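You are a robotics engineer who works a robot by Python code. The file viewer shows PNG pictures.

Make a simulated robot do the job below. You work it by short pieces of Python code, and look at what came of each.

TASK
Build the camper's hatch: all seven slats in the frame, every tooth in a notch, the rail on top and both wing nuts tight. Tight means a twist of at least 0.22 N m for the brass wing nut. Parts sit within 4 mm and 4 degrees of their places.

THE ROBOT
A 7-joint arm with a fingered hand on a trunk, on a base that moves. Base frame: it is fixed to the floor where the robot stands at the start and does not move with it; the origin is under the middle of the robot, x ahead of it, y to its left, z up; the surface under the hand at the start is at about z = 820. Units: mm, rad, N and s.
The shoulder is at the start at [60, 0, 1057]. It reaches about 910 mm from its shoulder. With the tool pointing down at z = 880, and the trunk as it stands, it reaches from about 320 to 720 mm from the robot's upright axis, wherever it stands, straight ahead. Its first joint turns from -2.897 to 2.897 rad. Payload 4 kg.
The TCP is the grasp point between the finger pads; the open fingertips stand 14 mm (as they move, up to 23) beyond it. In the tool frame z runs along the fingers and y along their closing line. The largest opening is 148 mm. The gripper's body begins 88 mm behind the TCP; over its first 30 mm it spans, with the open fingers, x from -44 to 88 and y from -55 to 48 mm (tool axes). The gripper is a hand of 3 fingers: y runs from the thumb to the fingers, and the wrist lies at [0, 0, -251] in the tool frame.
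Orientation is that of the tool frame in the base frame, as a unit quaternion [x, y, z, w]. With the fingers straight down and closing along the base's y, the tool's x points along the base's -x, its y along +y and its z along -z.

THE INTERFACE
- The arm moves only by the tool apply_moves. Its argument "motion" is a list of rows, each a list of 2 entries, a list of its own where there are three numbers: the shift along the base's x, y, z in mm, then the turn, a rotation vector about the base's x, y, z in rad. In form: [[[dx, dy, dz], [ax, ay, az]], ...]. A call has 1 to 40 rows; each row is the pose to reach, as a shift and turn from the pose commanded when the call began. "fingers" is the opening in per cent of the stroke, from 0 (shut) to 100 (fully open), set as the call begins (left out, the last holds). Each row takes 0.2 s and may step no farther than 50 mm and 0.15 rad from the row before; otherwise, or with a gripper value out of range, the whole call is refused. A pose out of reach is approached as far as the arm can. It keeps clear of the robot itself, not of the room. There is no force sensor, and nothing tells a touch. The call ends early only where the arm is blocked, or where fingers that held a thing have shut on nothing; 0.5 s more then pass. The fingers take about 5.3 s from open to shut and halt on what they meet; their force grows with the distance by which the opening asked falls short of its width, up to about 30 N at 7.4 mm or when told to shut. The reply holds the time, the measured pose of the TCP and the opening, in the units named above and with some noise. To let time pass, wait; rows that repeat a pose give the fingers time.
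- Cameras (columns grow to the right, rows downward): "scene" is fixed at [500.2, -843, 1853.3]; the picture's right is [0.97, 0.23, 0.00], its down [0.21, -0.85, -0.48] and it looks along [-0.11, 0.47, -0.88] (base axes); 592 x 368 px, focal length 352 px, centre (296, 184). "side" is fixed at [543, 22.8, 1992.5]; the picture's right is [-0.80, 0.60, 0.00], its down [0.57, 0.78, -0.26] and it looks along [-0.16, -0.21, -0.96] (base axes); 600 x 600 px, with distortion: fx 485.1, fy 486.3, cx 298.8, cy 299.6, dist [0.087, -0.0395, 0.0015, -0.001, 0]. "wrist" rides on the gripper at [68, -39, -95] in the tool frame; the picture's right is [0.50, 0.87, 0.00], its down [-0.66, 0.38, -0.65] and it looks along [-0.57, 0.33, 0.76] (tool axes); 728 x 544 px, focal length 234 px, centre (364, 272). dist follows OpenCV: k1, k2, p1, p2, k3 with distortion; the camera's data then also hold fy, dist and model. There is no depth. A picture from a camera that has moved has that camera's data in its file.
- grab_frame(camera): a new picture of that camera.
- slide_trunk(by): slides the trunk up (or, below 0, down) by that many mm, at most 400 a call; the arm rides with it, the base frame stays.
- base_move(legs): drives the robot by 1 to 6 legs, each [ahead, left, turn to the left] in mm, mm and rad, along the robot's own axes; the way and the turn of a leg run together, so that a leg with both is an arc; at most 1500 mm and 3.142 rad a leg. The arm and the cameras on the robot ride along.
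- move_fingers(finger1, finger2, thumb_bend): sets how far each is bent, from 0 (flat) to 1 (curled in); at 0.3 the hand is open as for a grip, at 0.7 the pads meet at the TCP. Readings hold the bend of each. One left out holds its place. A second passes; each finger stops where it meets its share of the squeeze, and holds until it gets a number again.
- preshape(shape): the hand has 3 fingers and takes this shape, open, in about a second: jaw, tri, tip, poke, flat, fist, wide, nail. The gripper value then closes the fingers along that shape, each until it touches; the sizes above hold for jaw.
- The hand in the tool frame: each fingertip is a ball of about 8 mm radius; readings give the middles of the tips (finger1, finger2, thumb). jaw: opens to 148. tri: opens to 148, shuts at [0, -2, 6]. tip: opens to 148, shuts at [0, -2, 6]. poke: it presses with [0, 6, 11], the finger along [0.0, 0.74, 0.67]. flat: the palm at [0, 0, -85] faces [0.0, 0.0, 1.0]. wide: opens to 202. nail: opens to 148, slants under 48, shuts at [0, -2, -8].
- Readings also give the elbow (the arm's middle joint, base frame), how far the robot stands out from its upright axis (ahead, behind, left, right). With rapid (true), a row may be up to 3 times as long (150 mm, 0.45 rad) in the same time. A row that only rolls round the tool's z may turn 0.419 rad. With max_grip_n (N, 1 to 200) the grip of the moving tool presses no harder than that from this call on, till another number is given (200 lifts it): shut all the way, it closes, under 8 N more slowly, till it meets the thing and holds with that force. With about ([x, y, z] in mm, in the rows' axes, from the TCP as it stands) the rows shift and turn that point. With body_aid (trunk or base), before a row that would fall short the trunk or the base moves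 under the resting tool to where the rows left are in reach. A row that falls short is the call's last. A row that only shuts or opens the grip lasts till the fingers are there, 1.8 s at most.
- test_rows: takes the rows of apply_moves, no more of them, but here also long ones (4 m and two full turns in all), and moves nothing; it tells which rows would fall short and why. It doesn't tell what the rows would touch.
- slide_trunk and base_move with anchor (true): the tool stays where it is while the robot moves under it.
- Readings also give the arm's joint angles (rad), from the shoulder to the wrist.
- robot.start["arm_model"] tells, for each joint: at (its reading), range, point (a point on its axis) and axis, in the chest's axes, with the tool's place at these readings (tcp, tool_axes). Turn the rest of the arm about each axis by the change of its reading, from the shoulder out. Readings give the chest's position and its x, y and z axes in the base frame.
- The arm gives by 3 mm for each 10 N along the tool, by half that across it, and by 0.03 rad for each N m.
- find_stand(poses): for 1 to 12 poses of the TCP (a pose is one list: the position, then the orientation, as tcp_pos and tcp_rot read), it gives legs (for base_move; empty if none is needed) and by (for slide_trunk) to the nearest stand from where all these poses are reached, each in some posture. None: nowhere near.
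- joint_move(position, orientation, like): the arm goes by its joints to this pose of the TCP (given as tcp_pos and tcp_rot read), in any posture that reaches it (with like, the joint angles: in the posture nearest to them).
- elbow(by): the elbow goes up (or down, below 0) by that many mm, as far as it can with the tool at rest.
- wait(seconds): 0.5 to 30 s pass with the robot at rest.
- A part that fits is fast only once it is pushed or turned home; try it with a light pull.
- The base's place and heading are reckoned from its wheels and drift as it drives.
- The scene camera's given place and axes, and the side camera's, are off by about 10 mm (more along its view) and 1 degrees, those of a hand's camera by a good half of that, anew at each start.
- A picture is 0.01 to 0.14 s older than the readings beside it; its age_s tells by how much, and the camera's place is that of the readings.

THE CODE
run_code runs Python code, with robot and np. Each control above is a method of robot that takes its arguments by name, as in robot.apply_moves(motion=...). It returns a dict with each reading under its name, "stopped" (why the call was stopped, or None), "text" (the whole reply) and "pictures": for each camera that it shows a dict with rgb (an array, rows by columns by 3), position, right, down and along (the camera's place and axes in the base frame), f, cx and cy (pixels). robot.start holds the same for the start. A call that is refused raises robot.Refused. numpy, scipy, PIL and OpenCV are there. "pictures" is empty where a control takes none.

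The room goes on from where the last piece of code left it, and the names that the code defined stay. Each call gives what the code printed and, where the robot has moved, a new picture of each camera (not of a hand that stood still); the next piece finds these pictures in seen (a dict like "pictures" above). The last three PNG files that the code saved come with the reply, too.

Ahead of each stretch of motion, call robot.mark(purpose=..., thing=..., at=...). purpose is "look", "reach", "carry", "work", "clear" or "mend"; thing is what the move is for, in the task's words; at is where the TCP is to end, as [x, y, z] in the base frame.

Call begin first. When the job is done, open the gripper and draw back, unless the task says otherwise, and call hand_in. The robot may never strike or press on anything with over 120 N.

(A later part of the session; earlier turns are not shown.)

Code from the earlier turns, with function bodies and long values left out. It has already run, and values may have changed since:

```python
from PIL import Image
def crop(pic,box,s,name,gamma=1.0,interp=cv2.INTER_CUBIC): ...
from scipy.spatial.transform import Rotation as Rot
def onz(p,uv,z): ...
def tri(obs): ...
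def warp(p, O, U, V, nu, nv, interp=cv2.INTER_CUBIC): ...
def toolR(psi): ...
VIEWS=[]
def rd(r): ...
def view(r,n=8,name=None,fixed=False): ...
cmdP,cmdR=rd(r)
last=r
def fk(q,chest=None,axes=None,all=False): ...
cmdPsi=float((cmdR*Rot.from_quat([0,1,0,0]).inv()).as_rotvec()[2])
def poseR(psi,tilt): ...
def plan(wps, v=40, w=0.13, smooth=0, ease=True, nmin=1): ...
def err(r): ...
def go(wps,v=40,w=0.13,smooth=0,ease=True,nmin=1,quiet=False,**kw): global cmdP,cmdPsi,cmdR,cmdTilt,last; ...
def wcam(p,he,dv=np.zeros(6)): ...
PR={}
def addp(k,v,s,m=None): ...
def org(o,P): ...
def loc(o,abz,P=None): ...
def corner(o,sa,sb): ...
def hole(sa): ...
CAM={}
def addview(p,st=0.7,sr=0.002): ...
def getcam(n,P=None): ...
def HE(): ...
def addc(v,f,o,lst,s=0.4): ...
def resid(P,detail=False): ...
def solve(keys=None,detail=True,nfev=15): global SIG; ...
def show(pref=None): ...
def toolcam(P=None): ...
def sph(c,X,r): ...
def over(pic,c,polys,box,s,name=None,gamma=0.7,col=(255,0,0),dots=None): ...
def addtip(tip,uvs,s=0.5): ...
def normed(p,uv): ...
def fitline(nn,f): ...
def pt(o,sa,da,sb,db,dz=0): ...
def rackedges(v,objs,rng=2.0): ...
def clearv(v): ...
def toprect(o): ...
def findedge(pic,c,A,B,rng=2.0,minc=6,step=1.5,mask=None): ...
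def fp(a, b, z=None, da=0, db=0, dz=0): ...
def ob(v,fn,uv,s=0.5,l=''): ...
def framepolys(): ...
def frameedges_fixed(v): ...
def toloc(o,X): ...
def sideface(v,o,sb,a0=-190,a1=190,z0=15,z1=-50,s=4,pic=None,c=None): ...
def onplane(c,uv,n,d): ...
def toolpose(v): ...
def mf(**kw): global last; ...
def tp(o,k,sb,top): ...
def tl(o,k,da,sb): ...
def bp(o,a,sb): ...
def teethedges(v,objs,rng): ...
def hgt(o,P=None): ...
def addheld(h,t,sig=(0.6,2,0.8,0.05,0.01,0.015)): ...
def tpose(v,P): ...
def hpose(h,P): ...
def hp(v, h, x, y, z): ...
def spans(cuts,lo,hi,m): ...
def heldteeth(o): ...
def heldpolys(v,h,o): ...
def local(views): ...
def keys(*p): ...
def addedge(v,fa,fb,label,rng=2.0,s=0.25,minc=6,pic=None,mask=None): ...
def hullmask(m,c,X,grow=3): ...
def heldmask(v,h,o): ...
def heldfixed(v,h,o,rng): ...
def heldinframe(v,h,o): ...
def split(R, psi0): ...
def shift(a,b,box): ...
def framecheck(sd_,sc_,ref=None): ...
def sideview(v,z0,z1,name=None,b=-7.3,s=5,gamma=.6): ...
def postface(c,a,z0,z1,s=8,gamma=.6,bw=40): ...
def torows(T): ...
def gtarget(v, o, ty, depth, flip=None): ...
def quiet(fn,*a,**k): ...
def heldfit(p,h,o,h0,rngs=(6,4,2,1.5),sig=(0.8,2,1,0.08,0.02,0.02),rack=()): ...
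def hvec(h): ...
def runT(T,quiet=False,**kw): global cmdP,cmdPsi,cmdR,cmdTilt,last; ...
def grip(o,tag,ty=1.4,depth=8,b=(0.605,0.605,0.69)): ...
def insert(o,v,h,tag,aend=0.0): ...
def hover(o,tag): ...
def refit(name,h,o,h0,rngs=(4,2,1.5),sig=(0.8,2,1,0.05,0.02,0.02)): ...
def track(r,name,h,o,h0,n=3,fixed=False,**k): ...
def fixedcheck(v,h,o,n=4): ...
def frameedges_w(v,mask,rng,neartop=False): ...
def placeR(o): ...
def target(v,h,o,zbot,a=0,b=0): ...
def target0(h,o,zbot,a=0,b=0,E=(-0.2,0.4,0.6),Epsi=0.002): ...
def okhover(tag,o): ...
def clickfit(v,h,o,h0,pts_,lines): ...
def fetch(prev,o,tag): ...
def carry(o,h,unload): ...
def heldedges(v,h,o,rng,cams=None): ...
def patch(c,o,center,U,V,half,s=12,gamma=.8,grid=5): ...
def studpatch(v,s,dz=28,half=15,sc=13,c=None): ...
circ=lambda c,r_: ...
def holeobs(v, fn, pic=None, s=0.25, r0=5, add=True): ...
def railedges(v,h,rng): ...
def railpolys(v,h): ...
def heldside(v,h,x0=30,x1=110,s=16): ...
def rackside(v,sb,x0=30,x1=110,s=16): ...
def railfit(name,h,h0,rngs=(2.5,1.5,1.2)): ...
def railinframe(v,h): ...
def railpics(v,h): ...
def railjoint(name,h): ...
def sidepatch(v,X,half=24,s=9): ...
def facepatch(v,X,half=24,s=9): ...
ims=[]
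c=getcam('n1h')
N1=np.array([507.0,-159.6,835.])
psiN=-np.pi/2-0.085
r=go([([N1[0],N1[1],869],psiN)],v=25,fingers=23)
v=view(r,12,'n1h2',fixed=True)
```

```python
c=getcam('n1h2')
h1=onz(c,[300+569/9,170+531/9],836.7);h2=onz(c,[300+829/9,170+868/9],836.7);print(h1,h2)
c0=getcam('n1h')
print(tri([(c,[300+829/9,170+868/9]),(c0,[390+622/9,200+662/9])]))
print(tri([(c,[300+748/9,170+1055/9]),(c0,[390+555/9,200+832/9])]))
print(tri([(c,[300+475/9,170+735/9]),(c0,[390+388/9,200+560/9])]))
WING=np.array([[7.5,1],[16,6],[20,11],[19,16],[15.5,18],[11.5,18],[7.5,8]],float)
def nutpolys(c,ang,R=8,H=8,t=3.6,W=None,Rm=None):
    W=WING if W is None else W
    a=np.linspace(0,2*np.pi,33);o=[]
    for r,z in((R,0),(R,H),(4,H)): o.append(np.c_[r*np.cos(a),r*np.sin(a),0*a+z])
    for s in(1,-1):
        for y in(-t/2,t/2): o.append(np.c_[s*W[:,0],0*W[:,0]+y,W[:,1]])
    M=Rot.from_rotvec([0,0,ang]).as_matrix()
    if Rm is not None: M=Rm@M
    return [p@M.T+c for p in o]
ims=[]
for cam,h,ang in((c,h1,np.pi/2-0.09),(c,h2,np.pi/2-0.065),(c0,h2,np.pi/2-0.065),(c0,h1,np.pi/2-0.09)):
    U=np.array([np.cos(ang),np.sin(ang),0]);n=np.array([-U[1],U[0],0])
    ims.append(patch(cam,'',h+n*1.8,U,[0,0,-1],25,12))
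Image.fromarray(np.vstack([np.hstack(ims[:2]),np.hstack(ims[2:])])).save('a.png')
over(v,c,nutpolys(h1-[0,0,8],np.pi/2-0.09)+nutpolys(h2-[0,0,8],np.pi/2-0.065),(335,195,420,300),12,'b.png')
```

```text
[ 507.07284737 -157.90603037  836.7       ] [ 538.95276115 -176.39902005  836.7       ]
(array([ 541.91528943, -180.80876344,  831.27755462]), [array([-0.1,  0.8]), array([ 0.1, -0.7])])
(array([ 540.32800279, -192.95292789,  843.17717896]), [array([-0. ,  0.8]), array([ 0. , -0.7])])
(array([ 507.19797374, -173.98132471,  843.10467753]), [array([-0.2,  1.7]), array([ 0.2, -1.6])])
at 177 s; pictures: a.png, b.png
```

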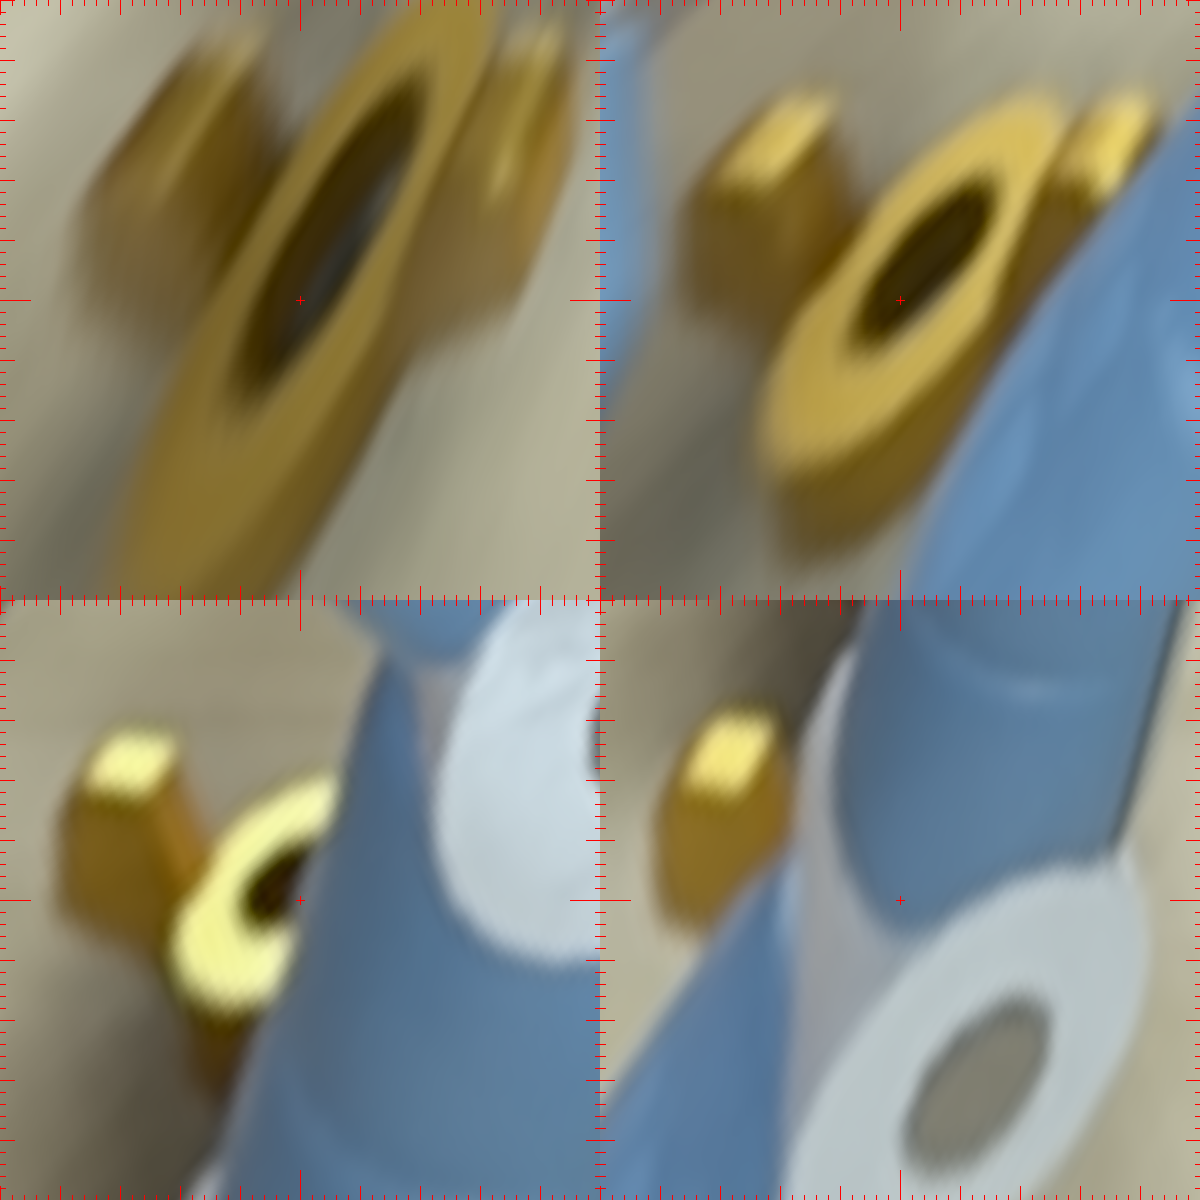

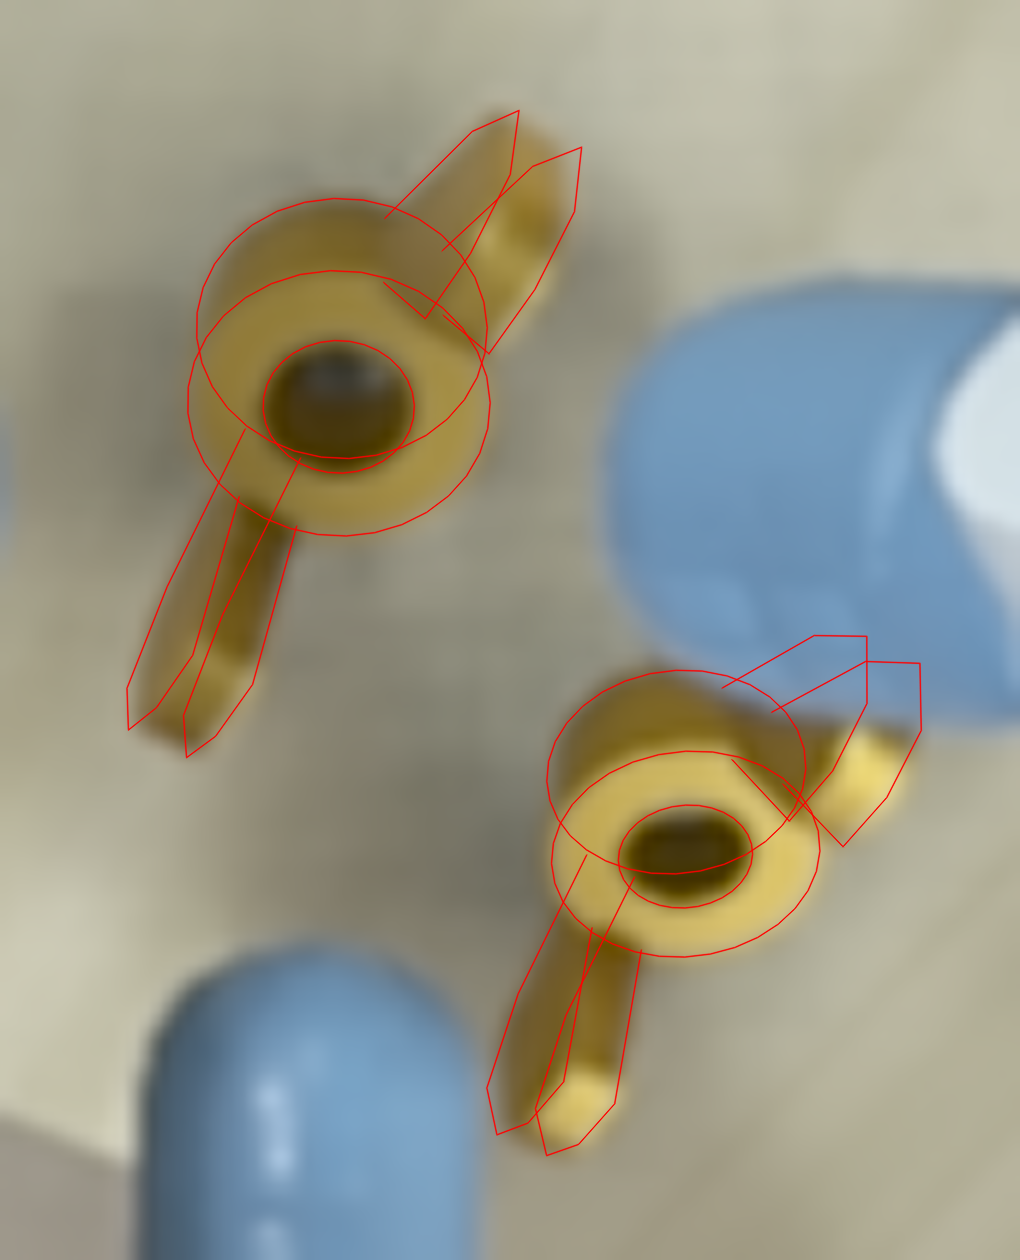

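```python
tc=toolcam()
d1=np.array([0.866,0.5,0]);n1=np.array([0.5,-0.866,0])
for hw in (8,9,10):
    X=onplane(tc,[431,225],n1,hw);print(hw,X.round(1),(X@d1).round(1), [ (onplane(tc,uv,n1,hw)@np.c_[d1,[0,0,1]]).round(1) for uv in ([413,233],[440,213.5],[424,239],[489,258])])
for uv in ([346.5,300],[375,300],[346.5,319],[374.5,319]): 
    print(onz(tc,uv,2 if uv[1]<310 else -12).round(1)@np.array([[-.866,.5,0],[.5,.866,0]]).T)
crop(v,(375,195,535,300),7,'a.png',0.8)
```

```text
8 [38.9 13.2 -7.8] 40.3 [array([32. , -7.7]), array([45.6, -2.2]), array([ 35.6, -15.3]), array([ 52.5, -39. ])]
9 [39.4 12.3 -9.3] 40.3 [array([32.1, -9.3]), array([45.5, -3.9]), array([ 35.7, -16.8]), array([ 52.3, -40. ])]
10 [ 39.9  11.5 -10.9] 40.3 [array([ 32.3, -10.8]), array([45.4, -5.5]), array([ 35.8, -18.2]), array([ 52.1, -41. ])]
[32.2584 -8.9256]
[31.9046  9.0608]
[33.3914 -7.9632]
[33.0804  8.4974]
at 177 s; pictures: a.png
```

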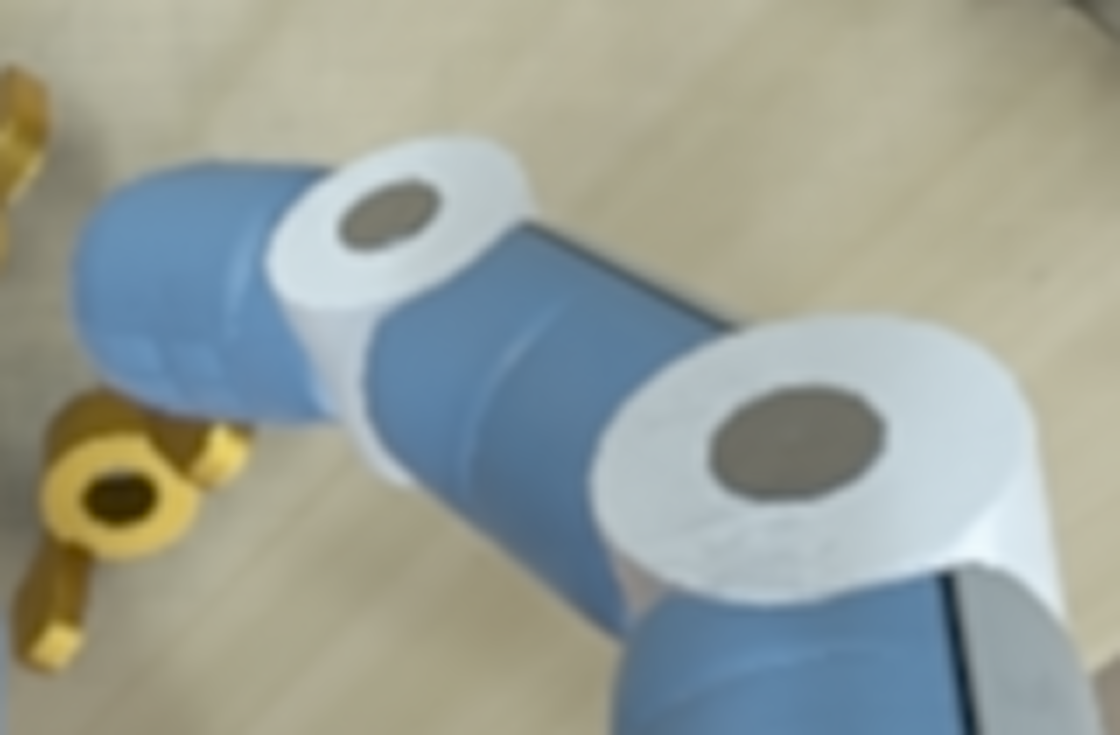

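```python
psiN=-np.pi/2-0.08
r=go([([508.8,-158.1,861],psiN),([508.8,-158.1,842.3],psiN)],v=14,fingers=20)
v=view(r,12,'n1d',fixed=False);addview(v)
crop(v,(310,200,420,310),10,'a.png',0.8)
```

```text
4 rows t 178.3 tcp [509.0, -158.4, 844.6] err [ 0.2 -0.3  2.3] [-0.0027  0.0029 -0.0006] open 29.2 tips [[18.0, 11.1, 5.7], [-18.5, 10.8, 6.1], [0.1, -23.7, 5.8]] q [-0.188, 0.728, 0.051, 1.983, -0.084, 0.436, 0.38] elbow [346.5, -203.2, 1372.4] chest [40.7, -251.9, 1146.2]
at 178 s; pictures: scene, wrist, side, a.png
```

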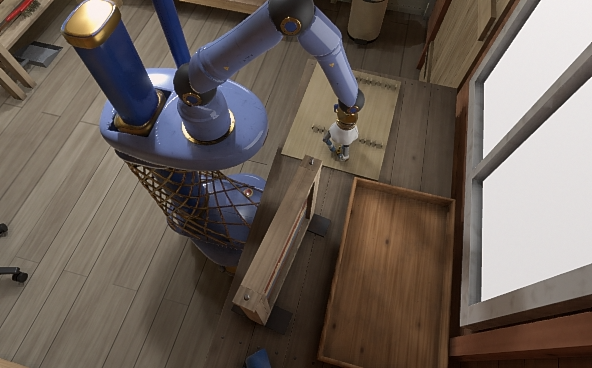

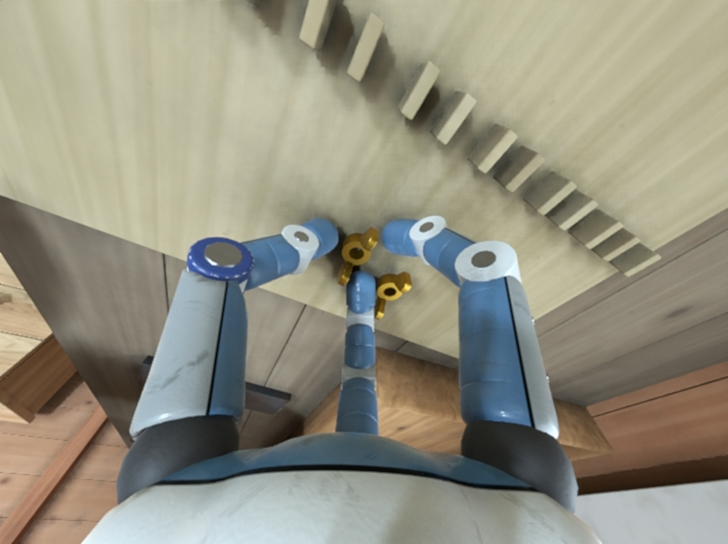

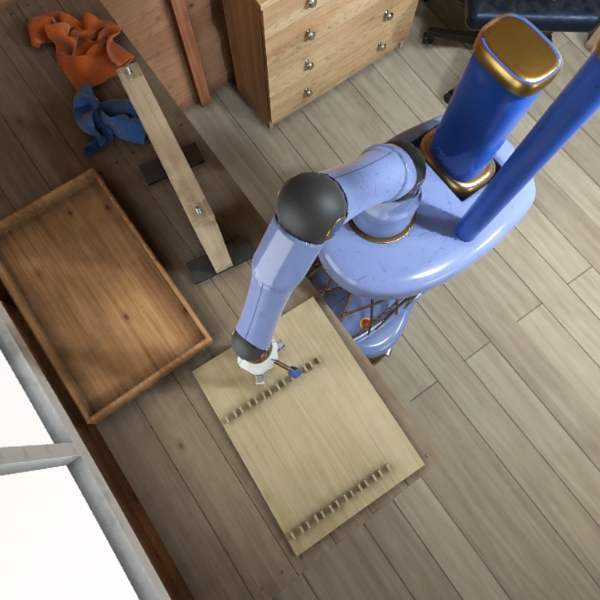

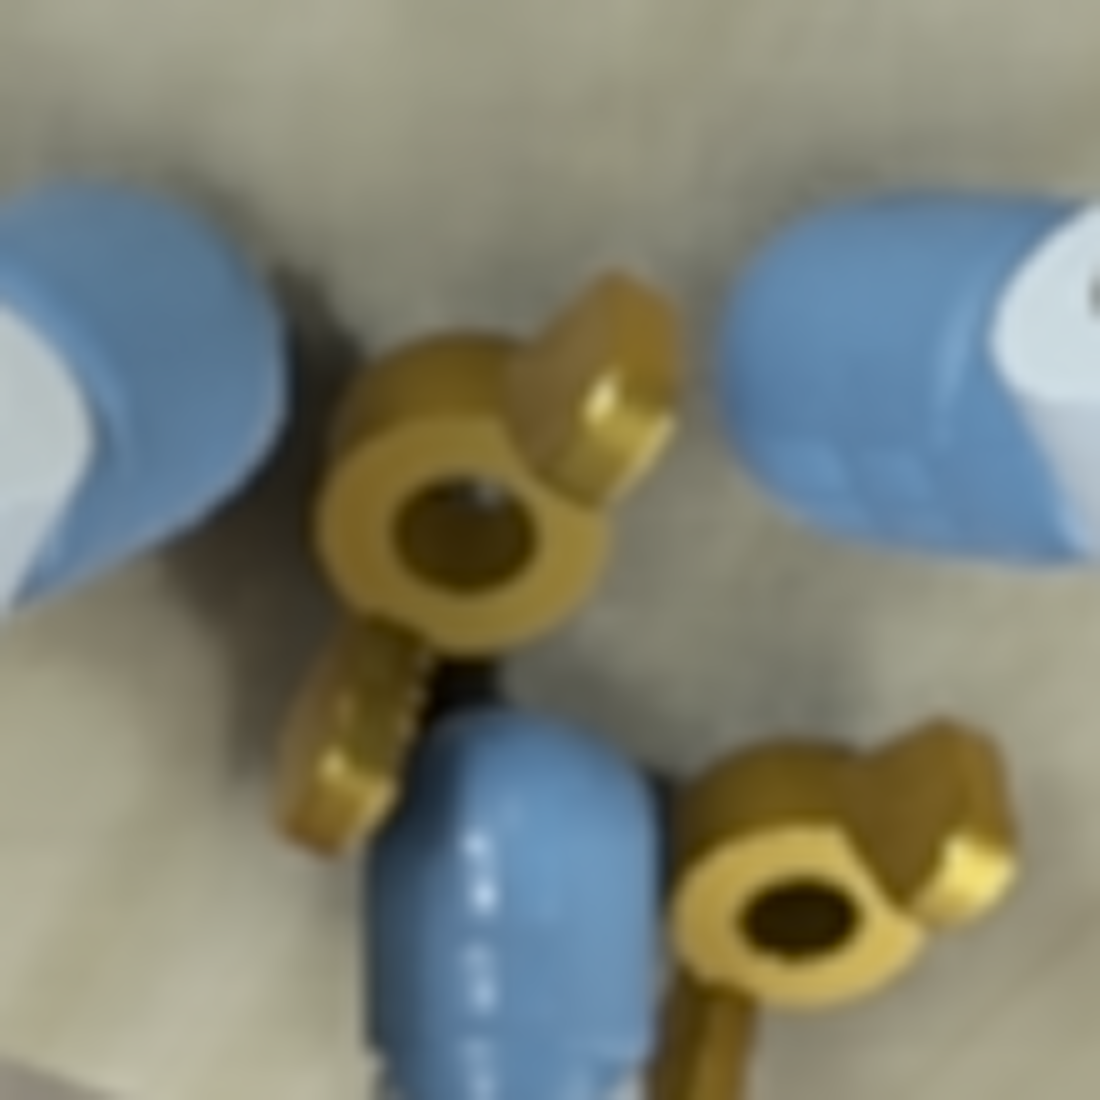

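```python
for z in (3,5,7,9): print(z,onz(tc,[356.5,253.3],z).round(1),onz(tc,[390.0,291.8],z).round(1))
c=getcam('n1d');c2=getcam('n1h2')
print(tri([(c,[356.5,253.3]),(c2,[300+569/9,170+531/9])]),tri([(c,[390.0,291.8]),(c2,[300+829/9,170+868/9])]))
WING=np.array([[7.8,3.5],[19,7],[19.5,14],[16.5,17.5],[12,17.5],[7.5,9]],float)
h1=onz(c,[356.5,253.3],837.7);h2=onz(c,[390.0,291.8],837.7);print(h1,h2)
over(v,c,nutpolys(h1-[0,0,9],np.pi/2-0.08,H=9)+nutpolys(h2-[0,0,9],np.pi/2-0.065,H=9),(330,220,420,325),12,'b.png')
```

```text
3 [ 2.  -3.6  3. ] [-13.   28.3   3. ]
5 [ 0.7 -2.9  5. ] [-14.6  29.6   5. ]
7 [-0.6 -2.3  7. ] [-16.2  30.9   7. ]
9 [-1.9 -1.6  9. ] [-17.8  32.2   9. ]
(array([ 504.40171383, -152.40941273,  846.93990678]), [array([0.5, 0.1]), array([-0.4, -0.1])]) (array([ 535.43598453, -171.93595828,  843.39991432]), [array([0.5, 0. ]), array([-0.5, -0. ])])
[ 506.63452232 -158.79719758  837.7       ] [ 538.40925479 -176.95134097  837.7       ]
at 178 s; pictures: b.png
```

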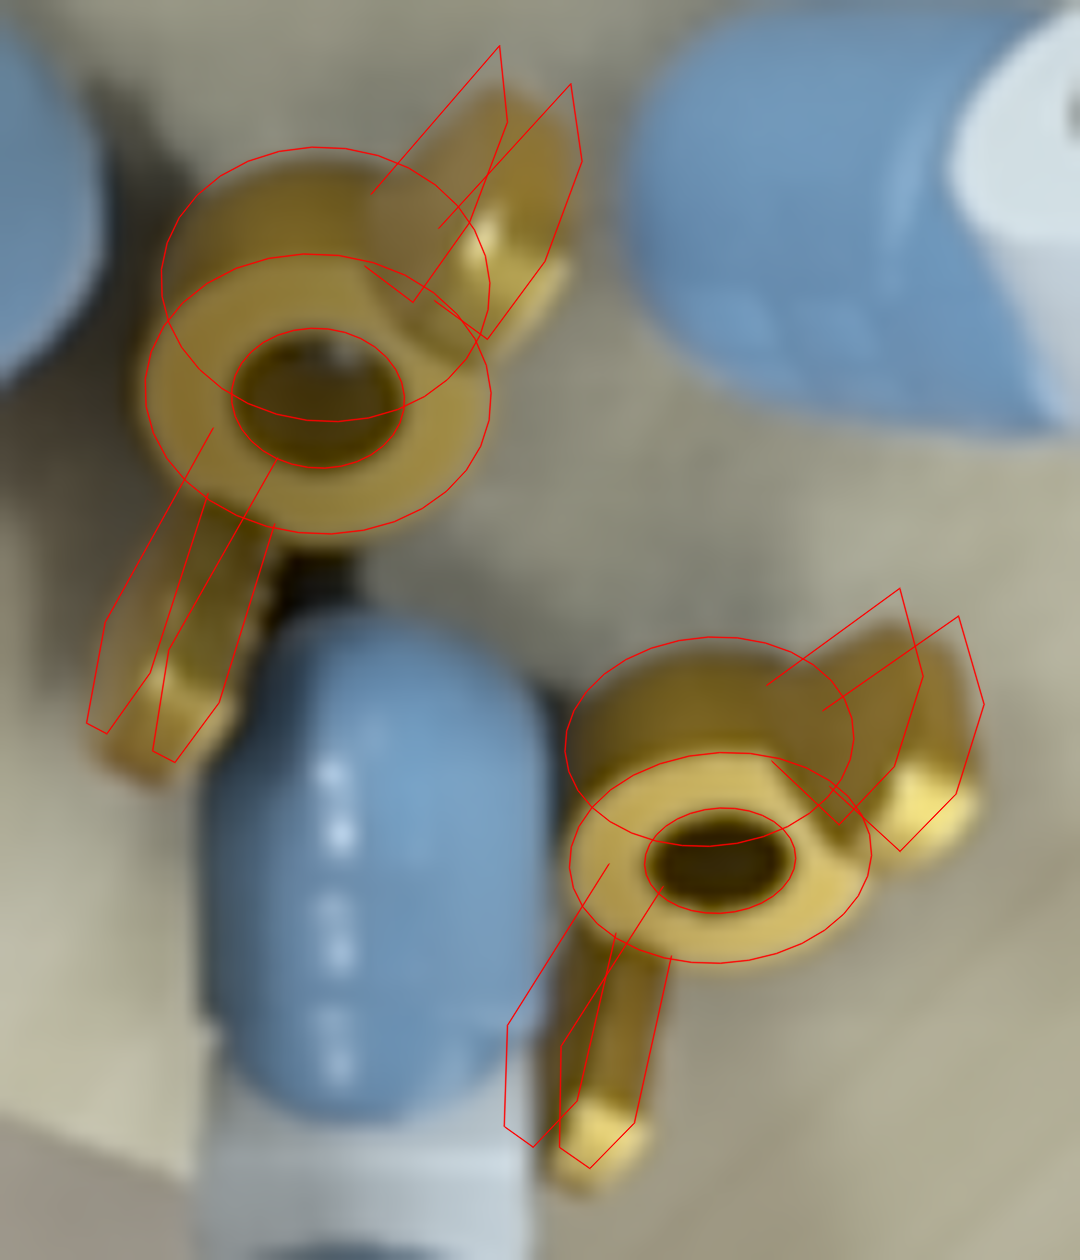

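```python
r=go([(cmdP,None)],fingers=0,max_grip_n=9)
v=view(r,12,'n1g',fixed=False);addview(v)
crop(v,(310,200,420,310),10,'a.png',0.8)
print(r['text'])
```

```text
1 rows t 180.0 tcp [508.3, -159.3, 843.2] err [-0.5 -1.2  0.9] [-0.0027  0.0029 -0.0006] open 12.7 tips [[9.6, 6.0, 4.4], [-10.6, 8.6, 6.0], [0.2, -13.7, 5.9]] q [-0.187, 0.728, 0.051, 1.984, -0.084, 0.436, 0.38] elbow [349.5, -202.7, 1373.3] chest [40.7, -251.9, 1146.2]
time: 180.0
tcp_pos: [508.3, -159.3, 843.2]
tcp_rot: [0.735, 0.678, -0.002, 0.0]
opening: 12.7
shape: jaw
bend: [0.69, 0.67, 0.66]
fingertips: [[9.6, 6.0, 4.4], [-10.6, 8.6, 6.0], [0.2, -13.7, 5.9]]
joint angles: [-0.187, 0.728, 0.051, 1.984, -0.084, 0.436, 0.38]
elbow: [349.5, -202.7, 1373.3]
joints allow a turn about the tool's z of: [3.665, -4.189]
trunk travel left (down, up): [-582.0, 8.0]
robot x, y, heading: [43.3, -254.5, -0.003]
stands out: [521.0, 315.0, 314.0, 314.0]
chest position: [40.7, -251.9, 1146.2]
chest axes: [[1.0, -0.0014, 0.0], [0.0014, 1.0, 0.0], [0.0, 0.0, 1.0]]
at 180 s; pictures: scene, wrist, side, a.png
```

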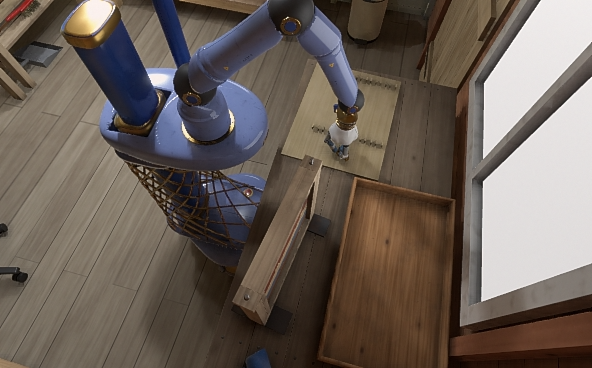

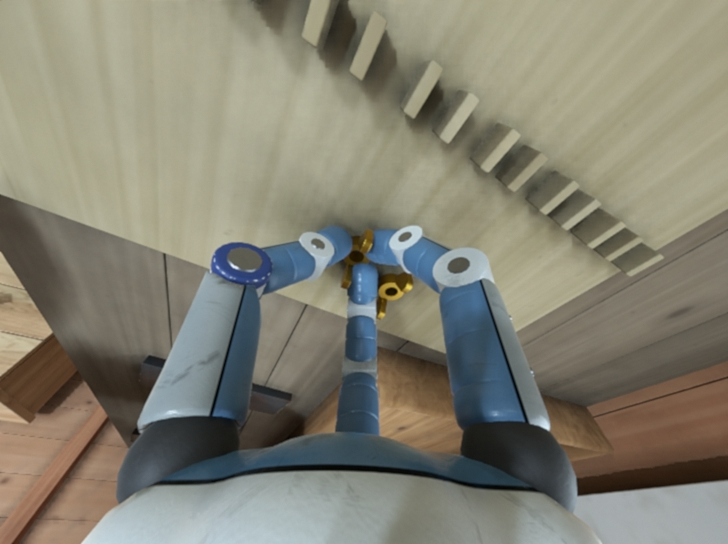

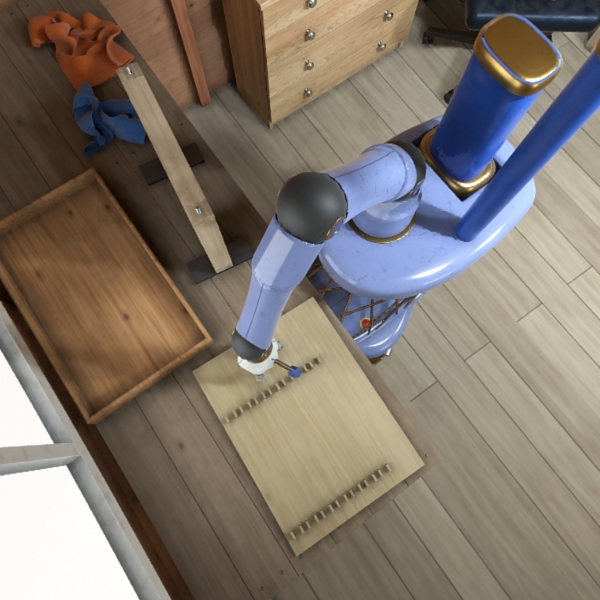

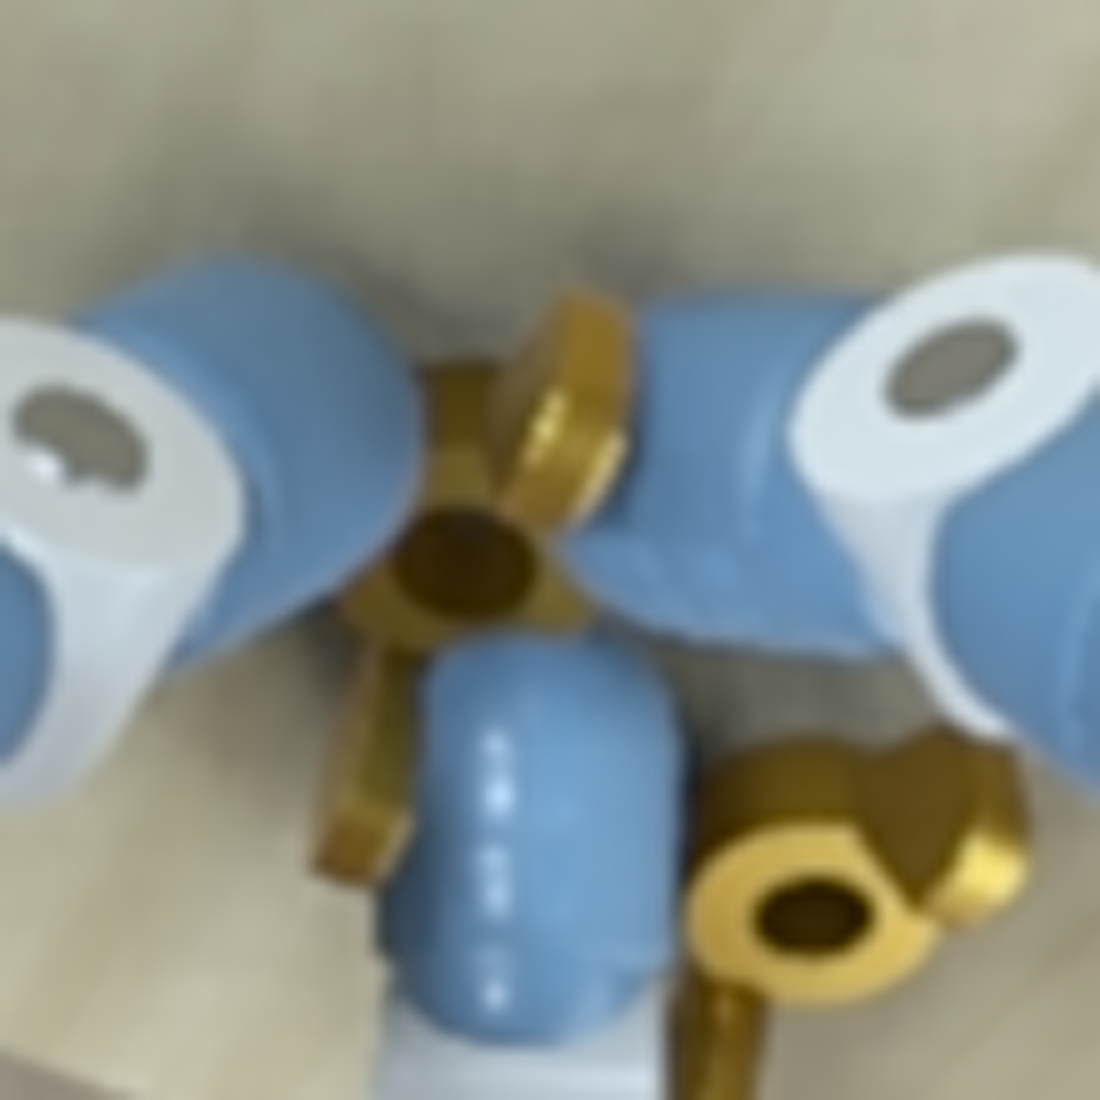

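```python
SN=loc('frame',[PR['HS']/2,0,0]);SF=loc('frame',[-PR['HS']/2,0,0]);print(SN,SF)
robot.mark(purpose='carry',thing='wing nut',at=[float(SN[0]),float(SN[1]),1168])
r=go([(cmdP+[0,0,24],None)],v=8,ease=False)
v=view(r,12,'n1l',fixed=True);addview(v)
crop(v,(310,200,420,310),10,'a.png',0.8)
```

```text
[ 449.43510252 -409.96136471 1116.11206607] [ 394.95233057 -739.36808876 1116.11206607]
STOPPED time: 181.2
tcp_pos: [509.1, -157.5, 866.2]
tcp_rot: [0.735, 0.678, -0.002, 0.0]
opening: 0.2
shape: jaw
bend: [0.7, 0.69, 0.7]
fingertips: [[7.7, 4.3, 7.3], [-7.3, 3.4, 5.8], [0.0, -7.7, 7.1]]
joint angles: [-0.185, 0.668, 0.058, 1.993, -0.079, 0.485, 0.377]
elbow: [334.2, -209.8, 1389.4]
joints allow a turn about the tool's z of: [3.665, -4.189]
trunk travel left (down, up): [-581.0, 9.0]
robot x, y, heading: [43.3, -254.5, -0.003]
stands out: [521.0, 315.0, 314.0, 314.0]
chest position: [40.7, -251.9, 1146.2]
chest axes: [[1.0, -0.0014, 0.0], [0.0014, 1.0, -0.0001], [0.0, 0.0001, 1.0]]
stopped in row 3: the held thing left the tool; the commanded pose is now the measured one
Traceback (most recent call last):
  File "code80", line 3, in <module>
    r=go([(cmdP+[0,0,24],None)],v=8,ease=False)
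  File "code11", line 45, in go
    print('STOPPED',r['text']); raise RuntimeError('stopped')
                                ^^^^^^^^^^^^^^^^^^^^^^^^^^^^^
RuntimeError: stopped
at 181 s; pictures: scene, wrist, side
```

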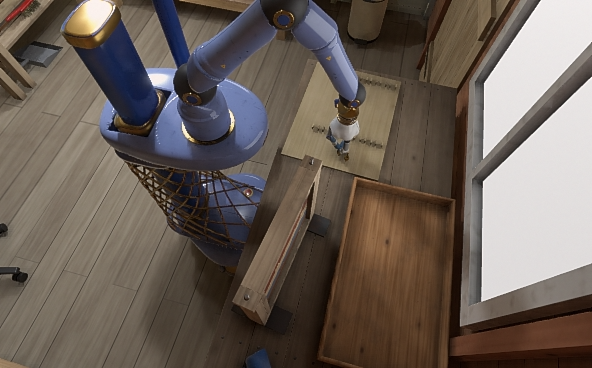

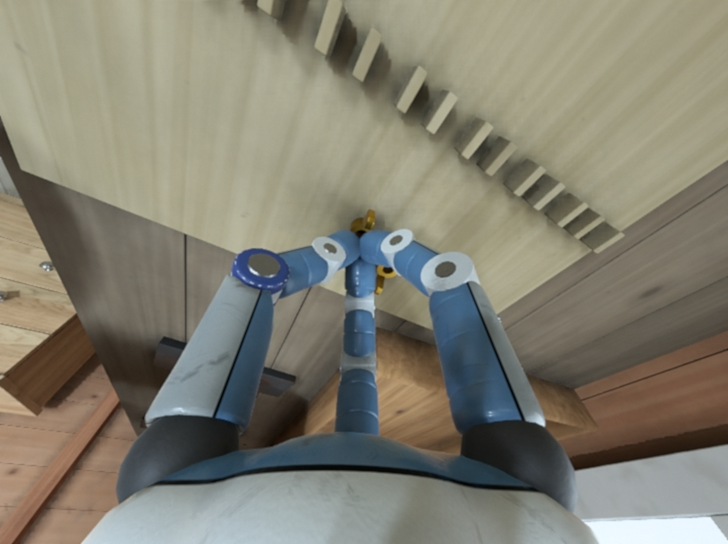

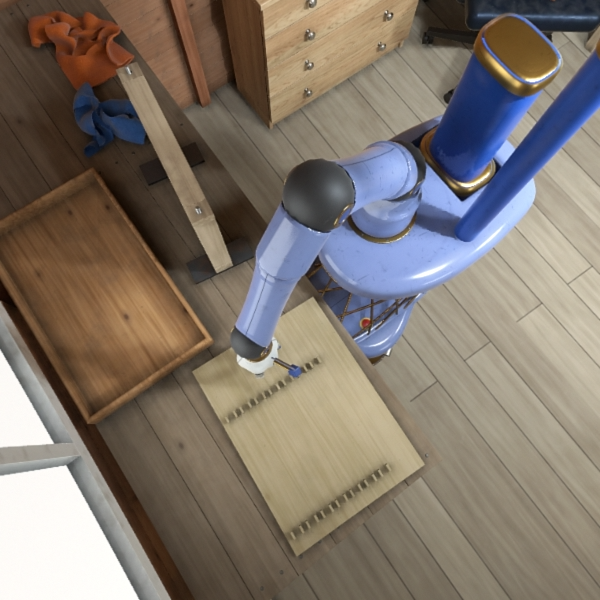

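```python
print([k for k in PR if k.startswith('rack')],{k:round(PR[k],3) for k in PR if k.startswith('rack')})
v=view(last,12,'n1l',fixed=True);addview(v)
crop(v,(310,190,420,300),10,'a.png',0.8)
```

```text
['rack.th'] {'rack.th': np.float64(-0.065)}
at 181 s; pictures: a.png
```

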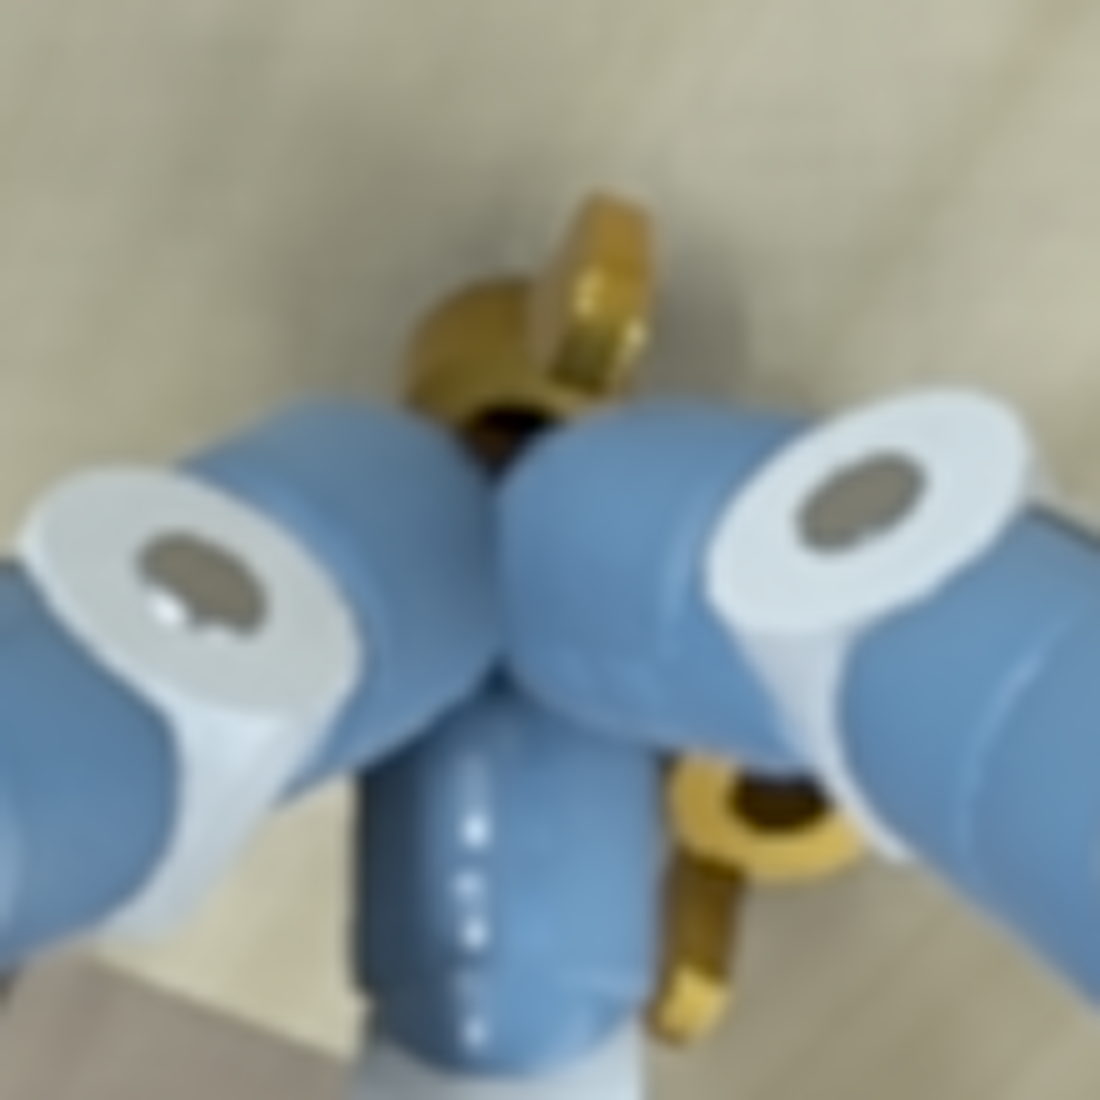

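```python
t_,R_=rd(last);cmdP=t_.copy();cmdPsi,cmdTilt=split(R_,cmdPsi);cmdR=poseR(cmdPsi,cmdTilt);print(cmdP,cmdPsi,cmdTilt)
for n in('n1h','n1h2','n1d','n1g','n1l'):
    r=CAM[n]['r'];T_,RT=fk(r['joint angles'],np.array(r['chest position']),r['chest axes']);print(n,(T_-CAM[n]['cmd'][0]).round(1),(np.array(r['tcp_pos'])-CAM[n]['cmd'][0]).round(1),(T_-r['tcp_pos']).round(1))
print([k for k in CAM])
ims=[]
for n in('n1h','n1h2','n1d','n1l'):
    c=getcam(n);im=warp(c,np.array([330,-50,843.]),np.array([1,0,0])/5,np.array([0,-1,0])/5,1600,400);ims.append(im)
im=warp(dict(getcam('side'),rgb=CAM['n1h']['SD']['rgb']*0+VIEWS[-6]['SD']['rgb']),np.array([330,-50,843.]),np.array([1,0,0])/5,np.array([0,-1,0])/5,1600,400);ims.append(im)
Image.fromarray(np.clip(np.vstack([i[40:340] for i in ims]),0,255).astype(np.uint8)).save('a.png')
```

```text
[ 509.1 -157.5  866.2] -1.6514320120210648 [-0.00271224  0.00294026  0.        ]
n1h [-0.8  0.2  0.8] [-0.9 -1.2  0. ] [0.  1.5 0.8]
n1h2 [-0.6  0.2  0.9] [-0.2  0.2 -0.2] [-0.4 -0.   1.1]
n1d [-0.4  0.6  2.1] [ 0.2 -0.3  2.3] [-0.6  0.9 -0.2]
n1g [-0.8  0.1  1.9] [-0.5 -1.2  0.9] [-0.3  1.3  1. ]
n1l [-0.8  1.8  1.5] [ 0.3  0.6 -0.1] [-1.1  1.2  1.6]
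['stand', 'in1', 'in2', 'side', 'scene', 'in3', 'grip1', 'lift1', 'pass1', 'hov1', 'ent1', 'low1', 'seat1', 'pre2', 'g2', 'hov2', 'ent2', 'seat2', 'pre3', 'g3', 'hov3', 'ent3', 'seat3', 'pre4', 'g4', 'hov4', 'ent4', 'seat4', 'pre5', 'g5', 'hov5', 'hov5b', 'ent5', 'seat5', 'pre6', 'g6', 'hov6', 'ent6', 'seat6', 'pre7', 'g7', 'hov7', 'ent7', 'seat7', 'pre8', 'g8', 'hov8', 'hov8b', 'ent8', 'seat8', 'n1h', 'n1h2', 'n1d', 'n1g', 'n1l']
at 181 s; pictures: a.png
```

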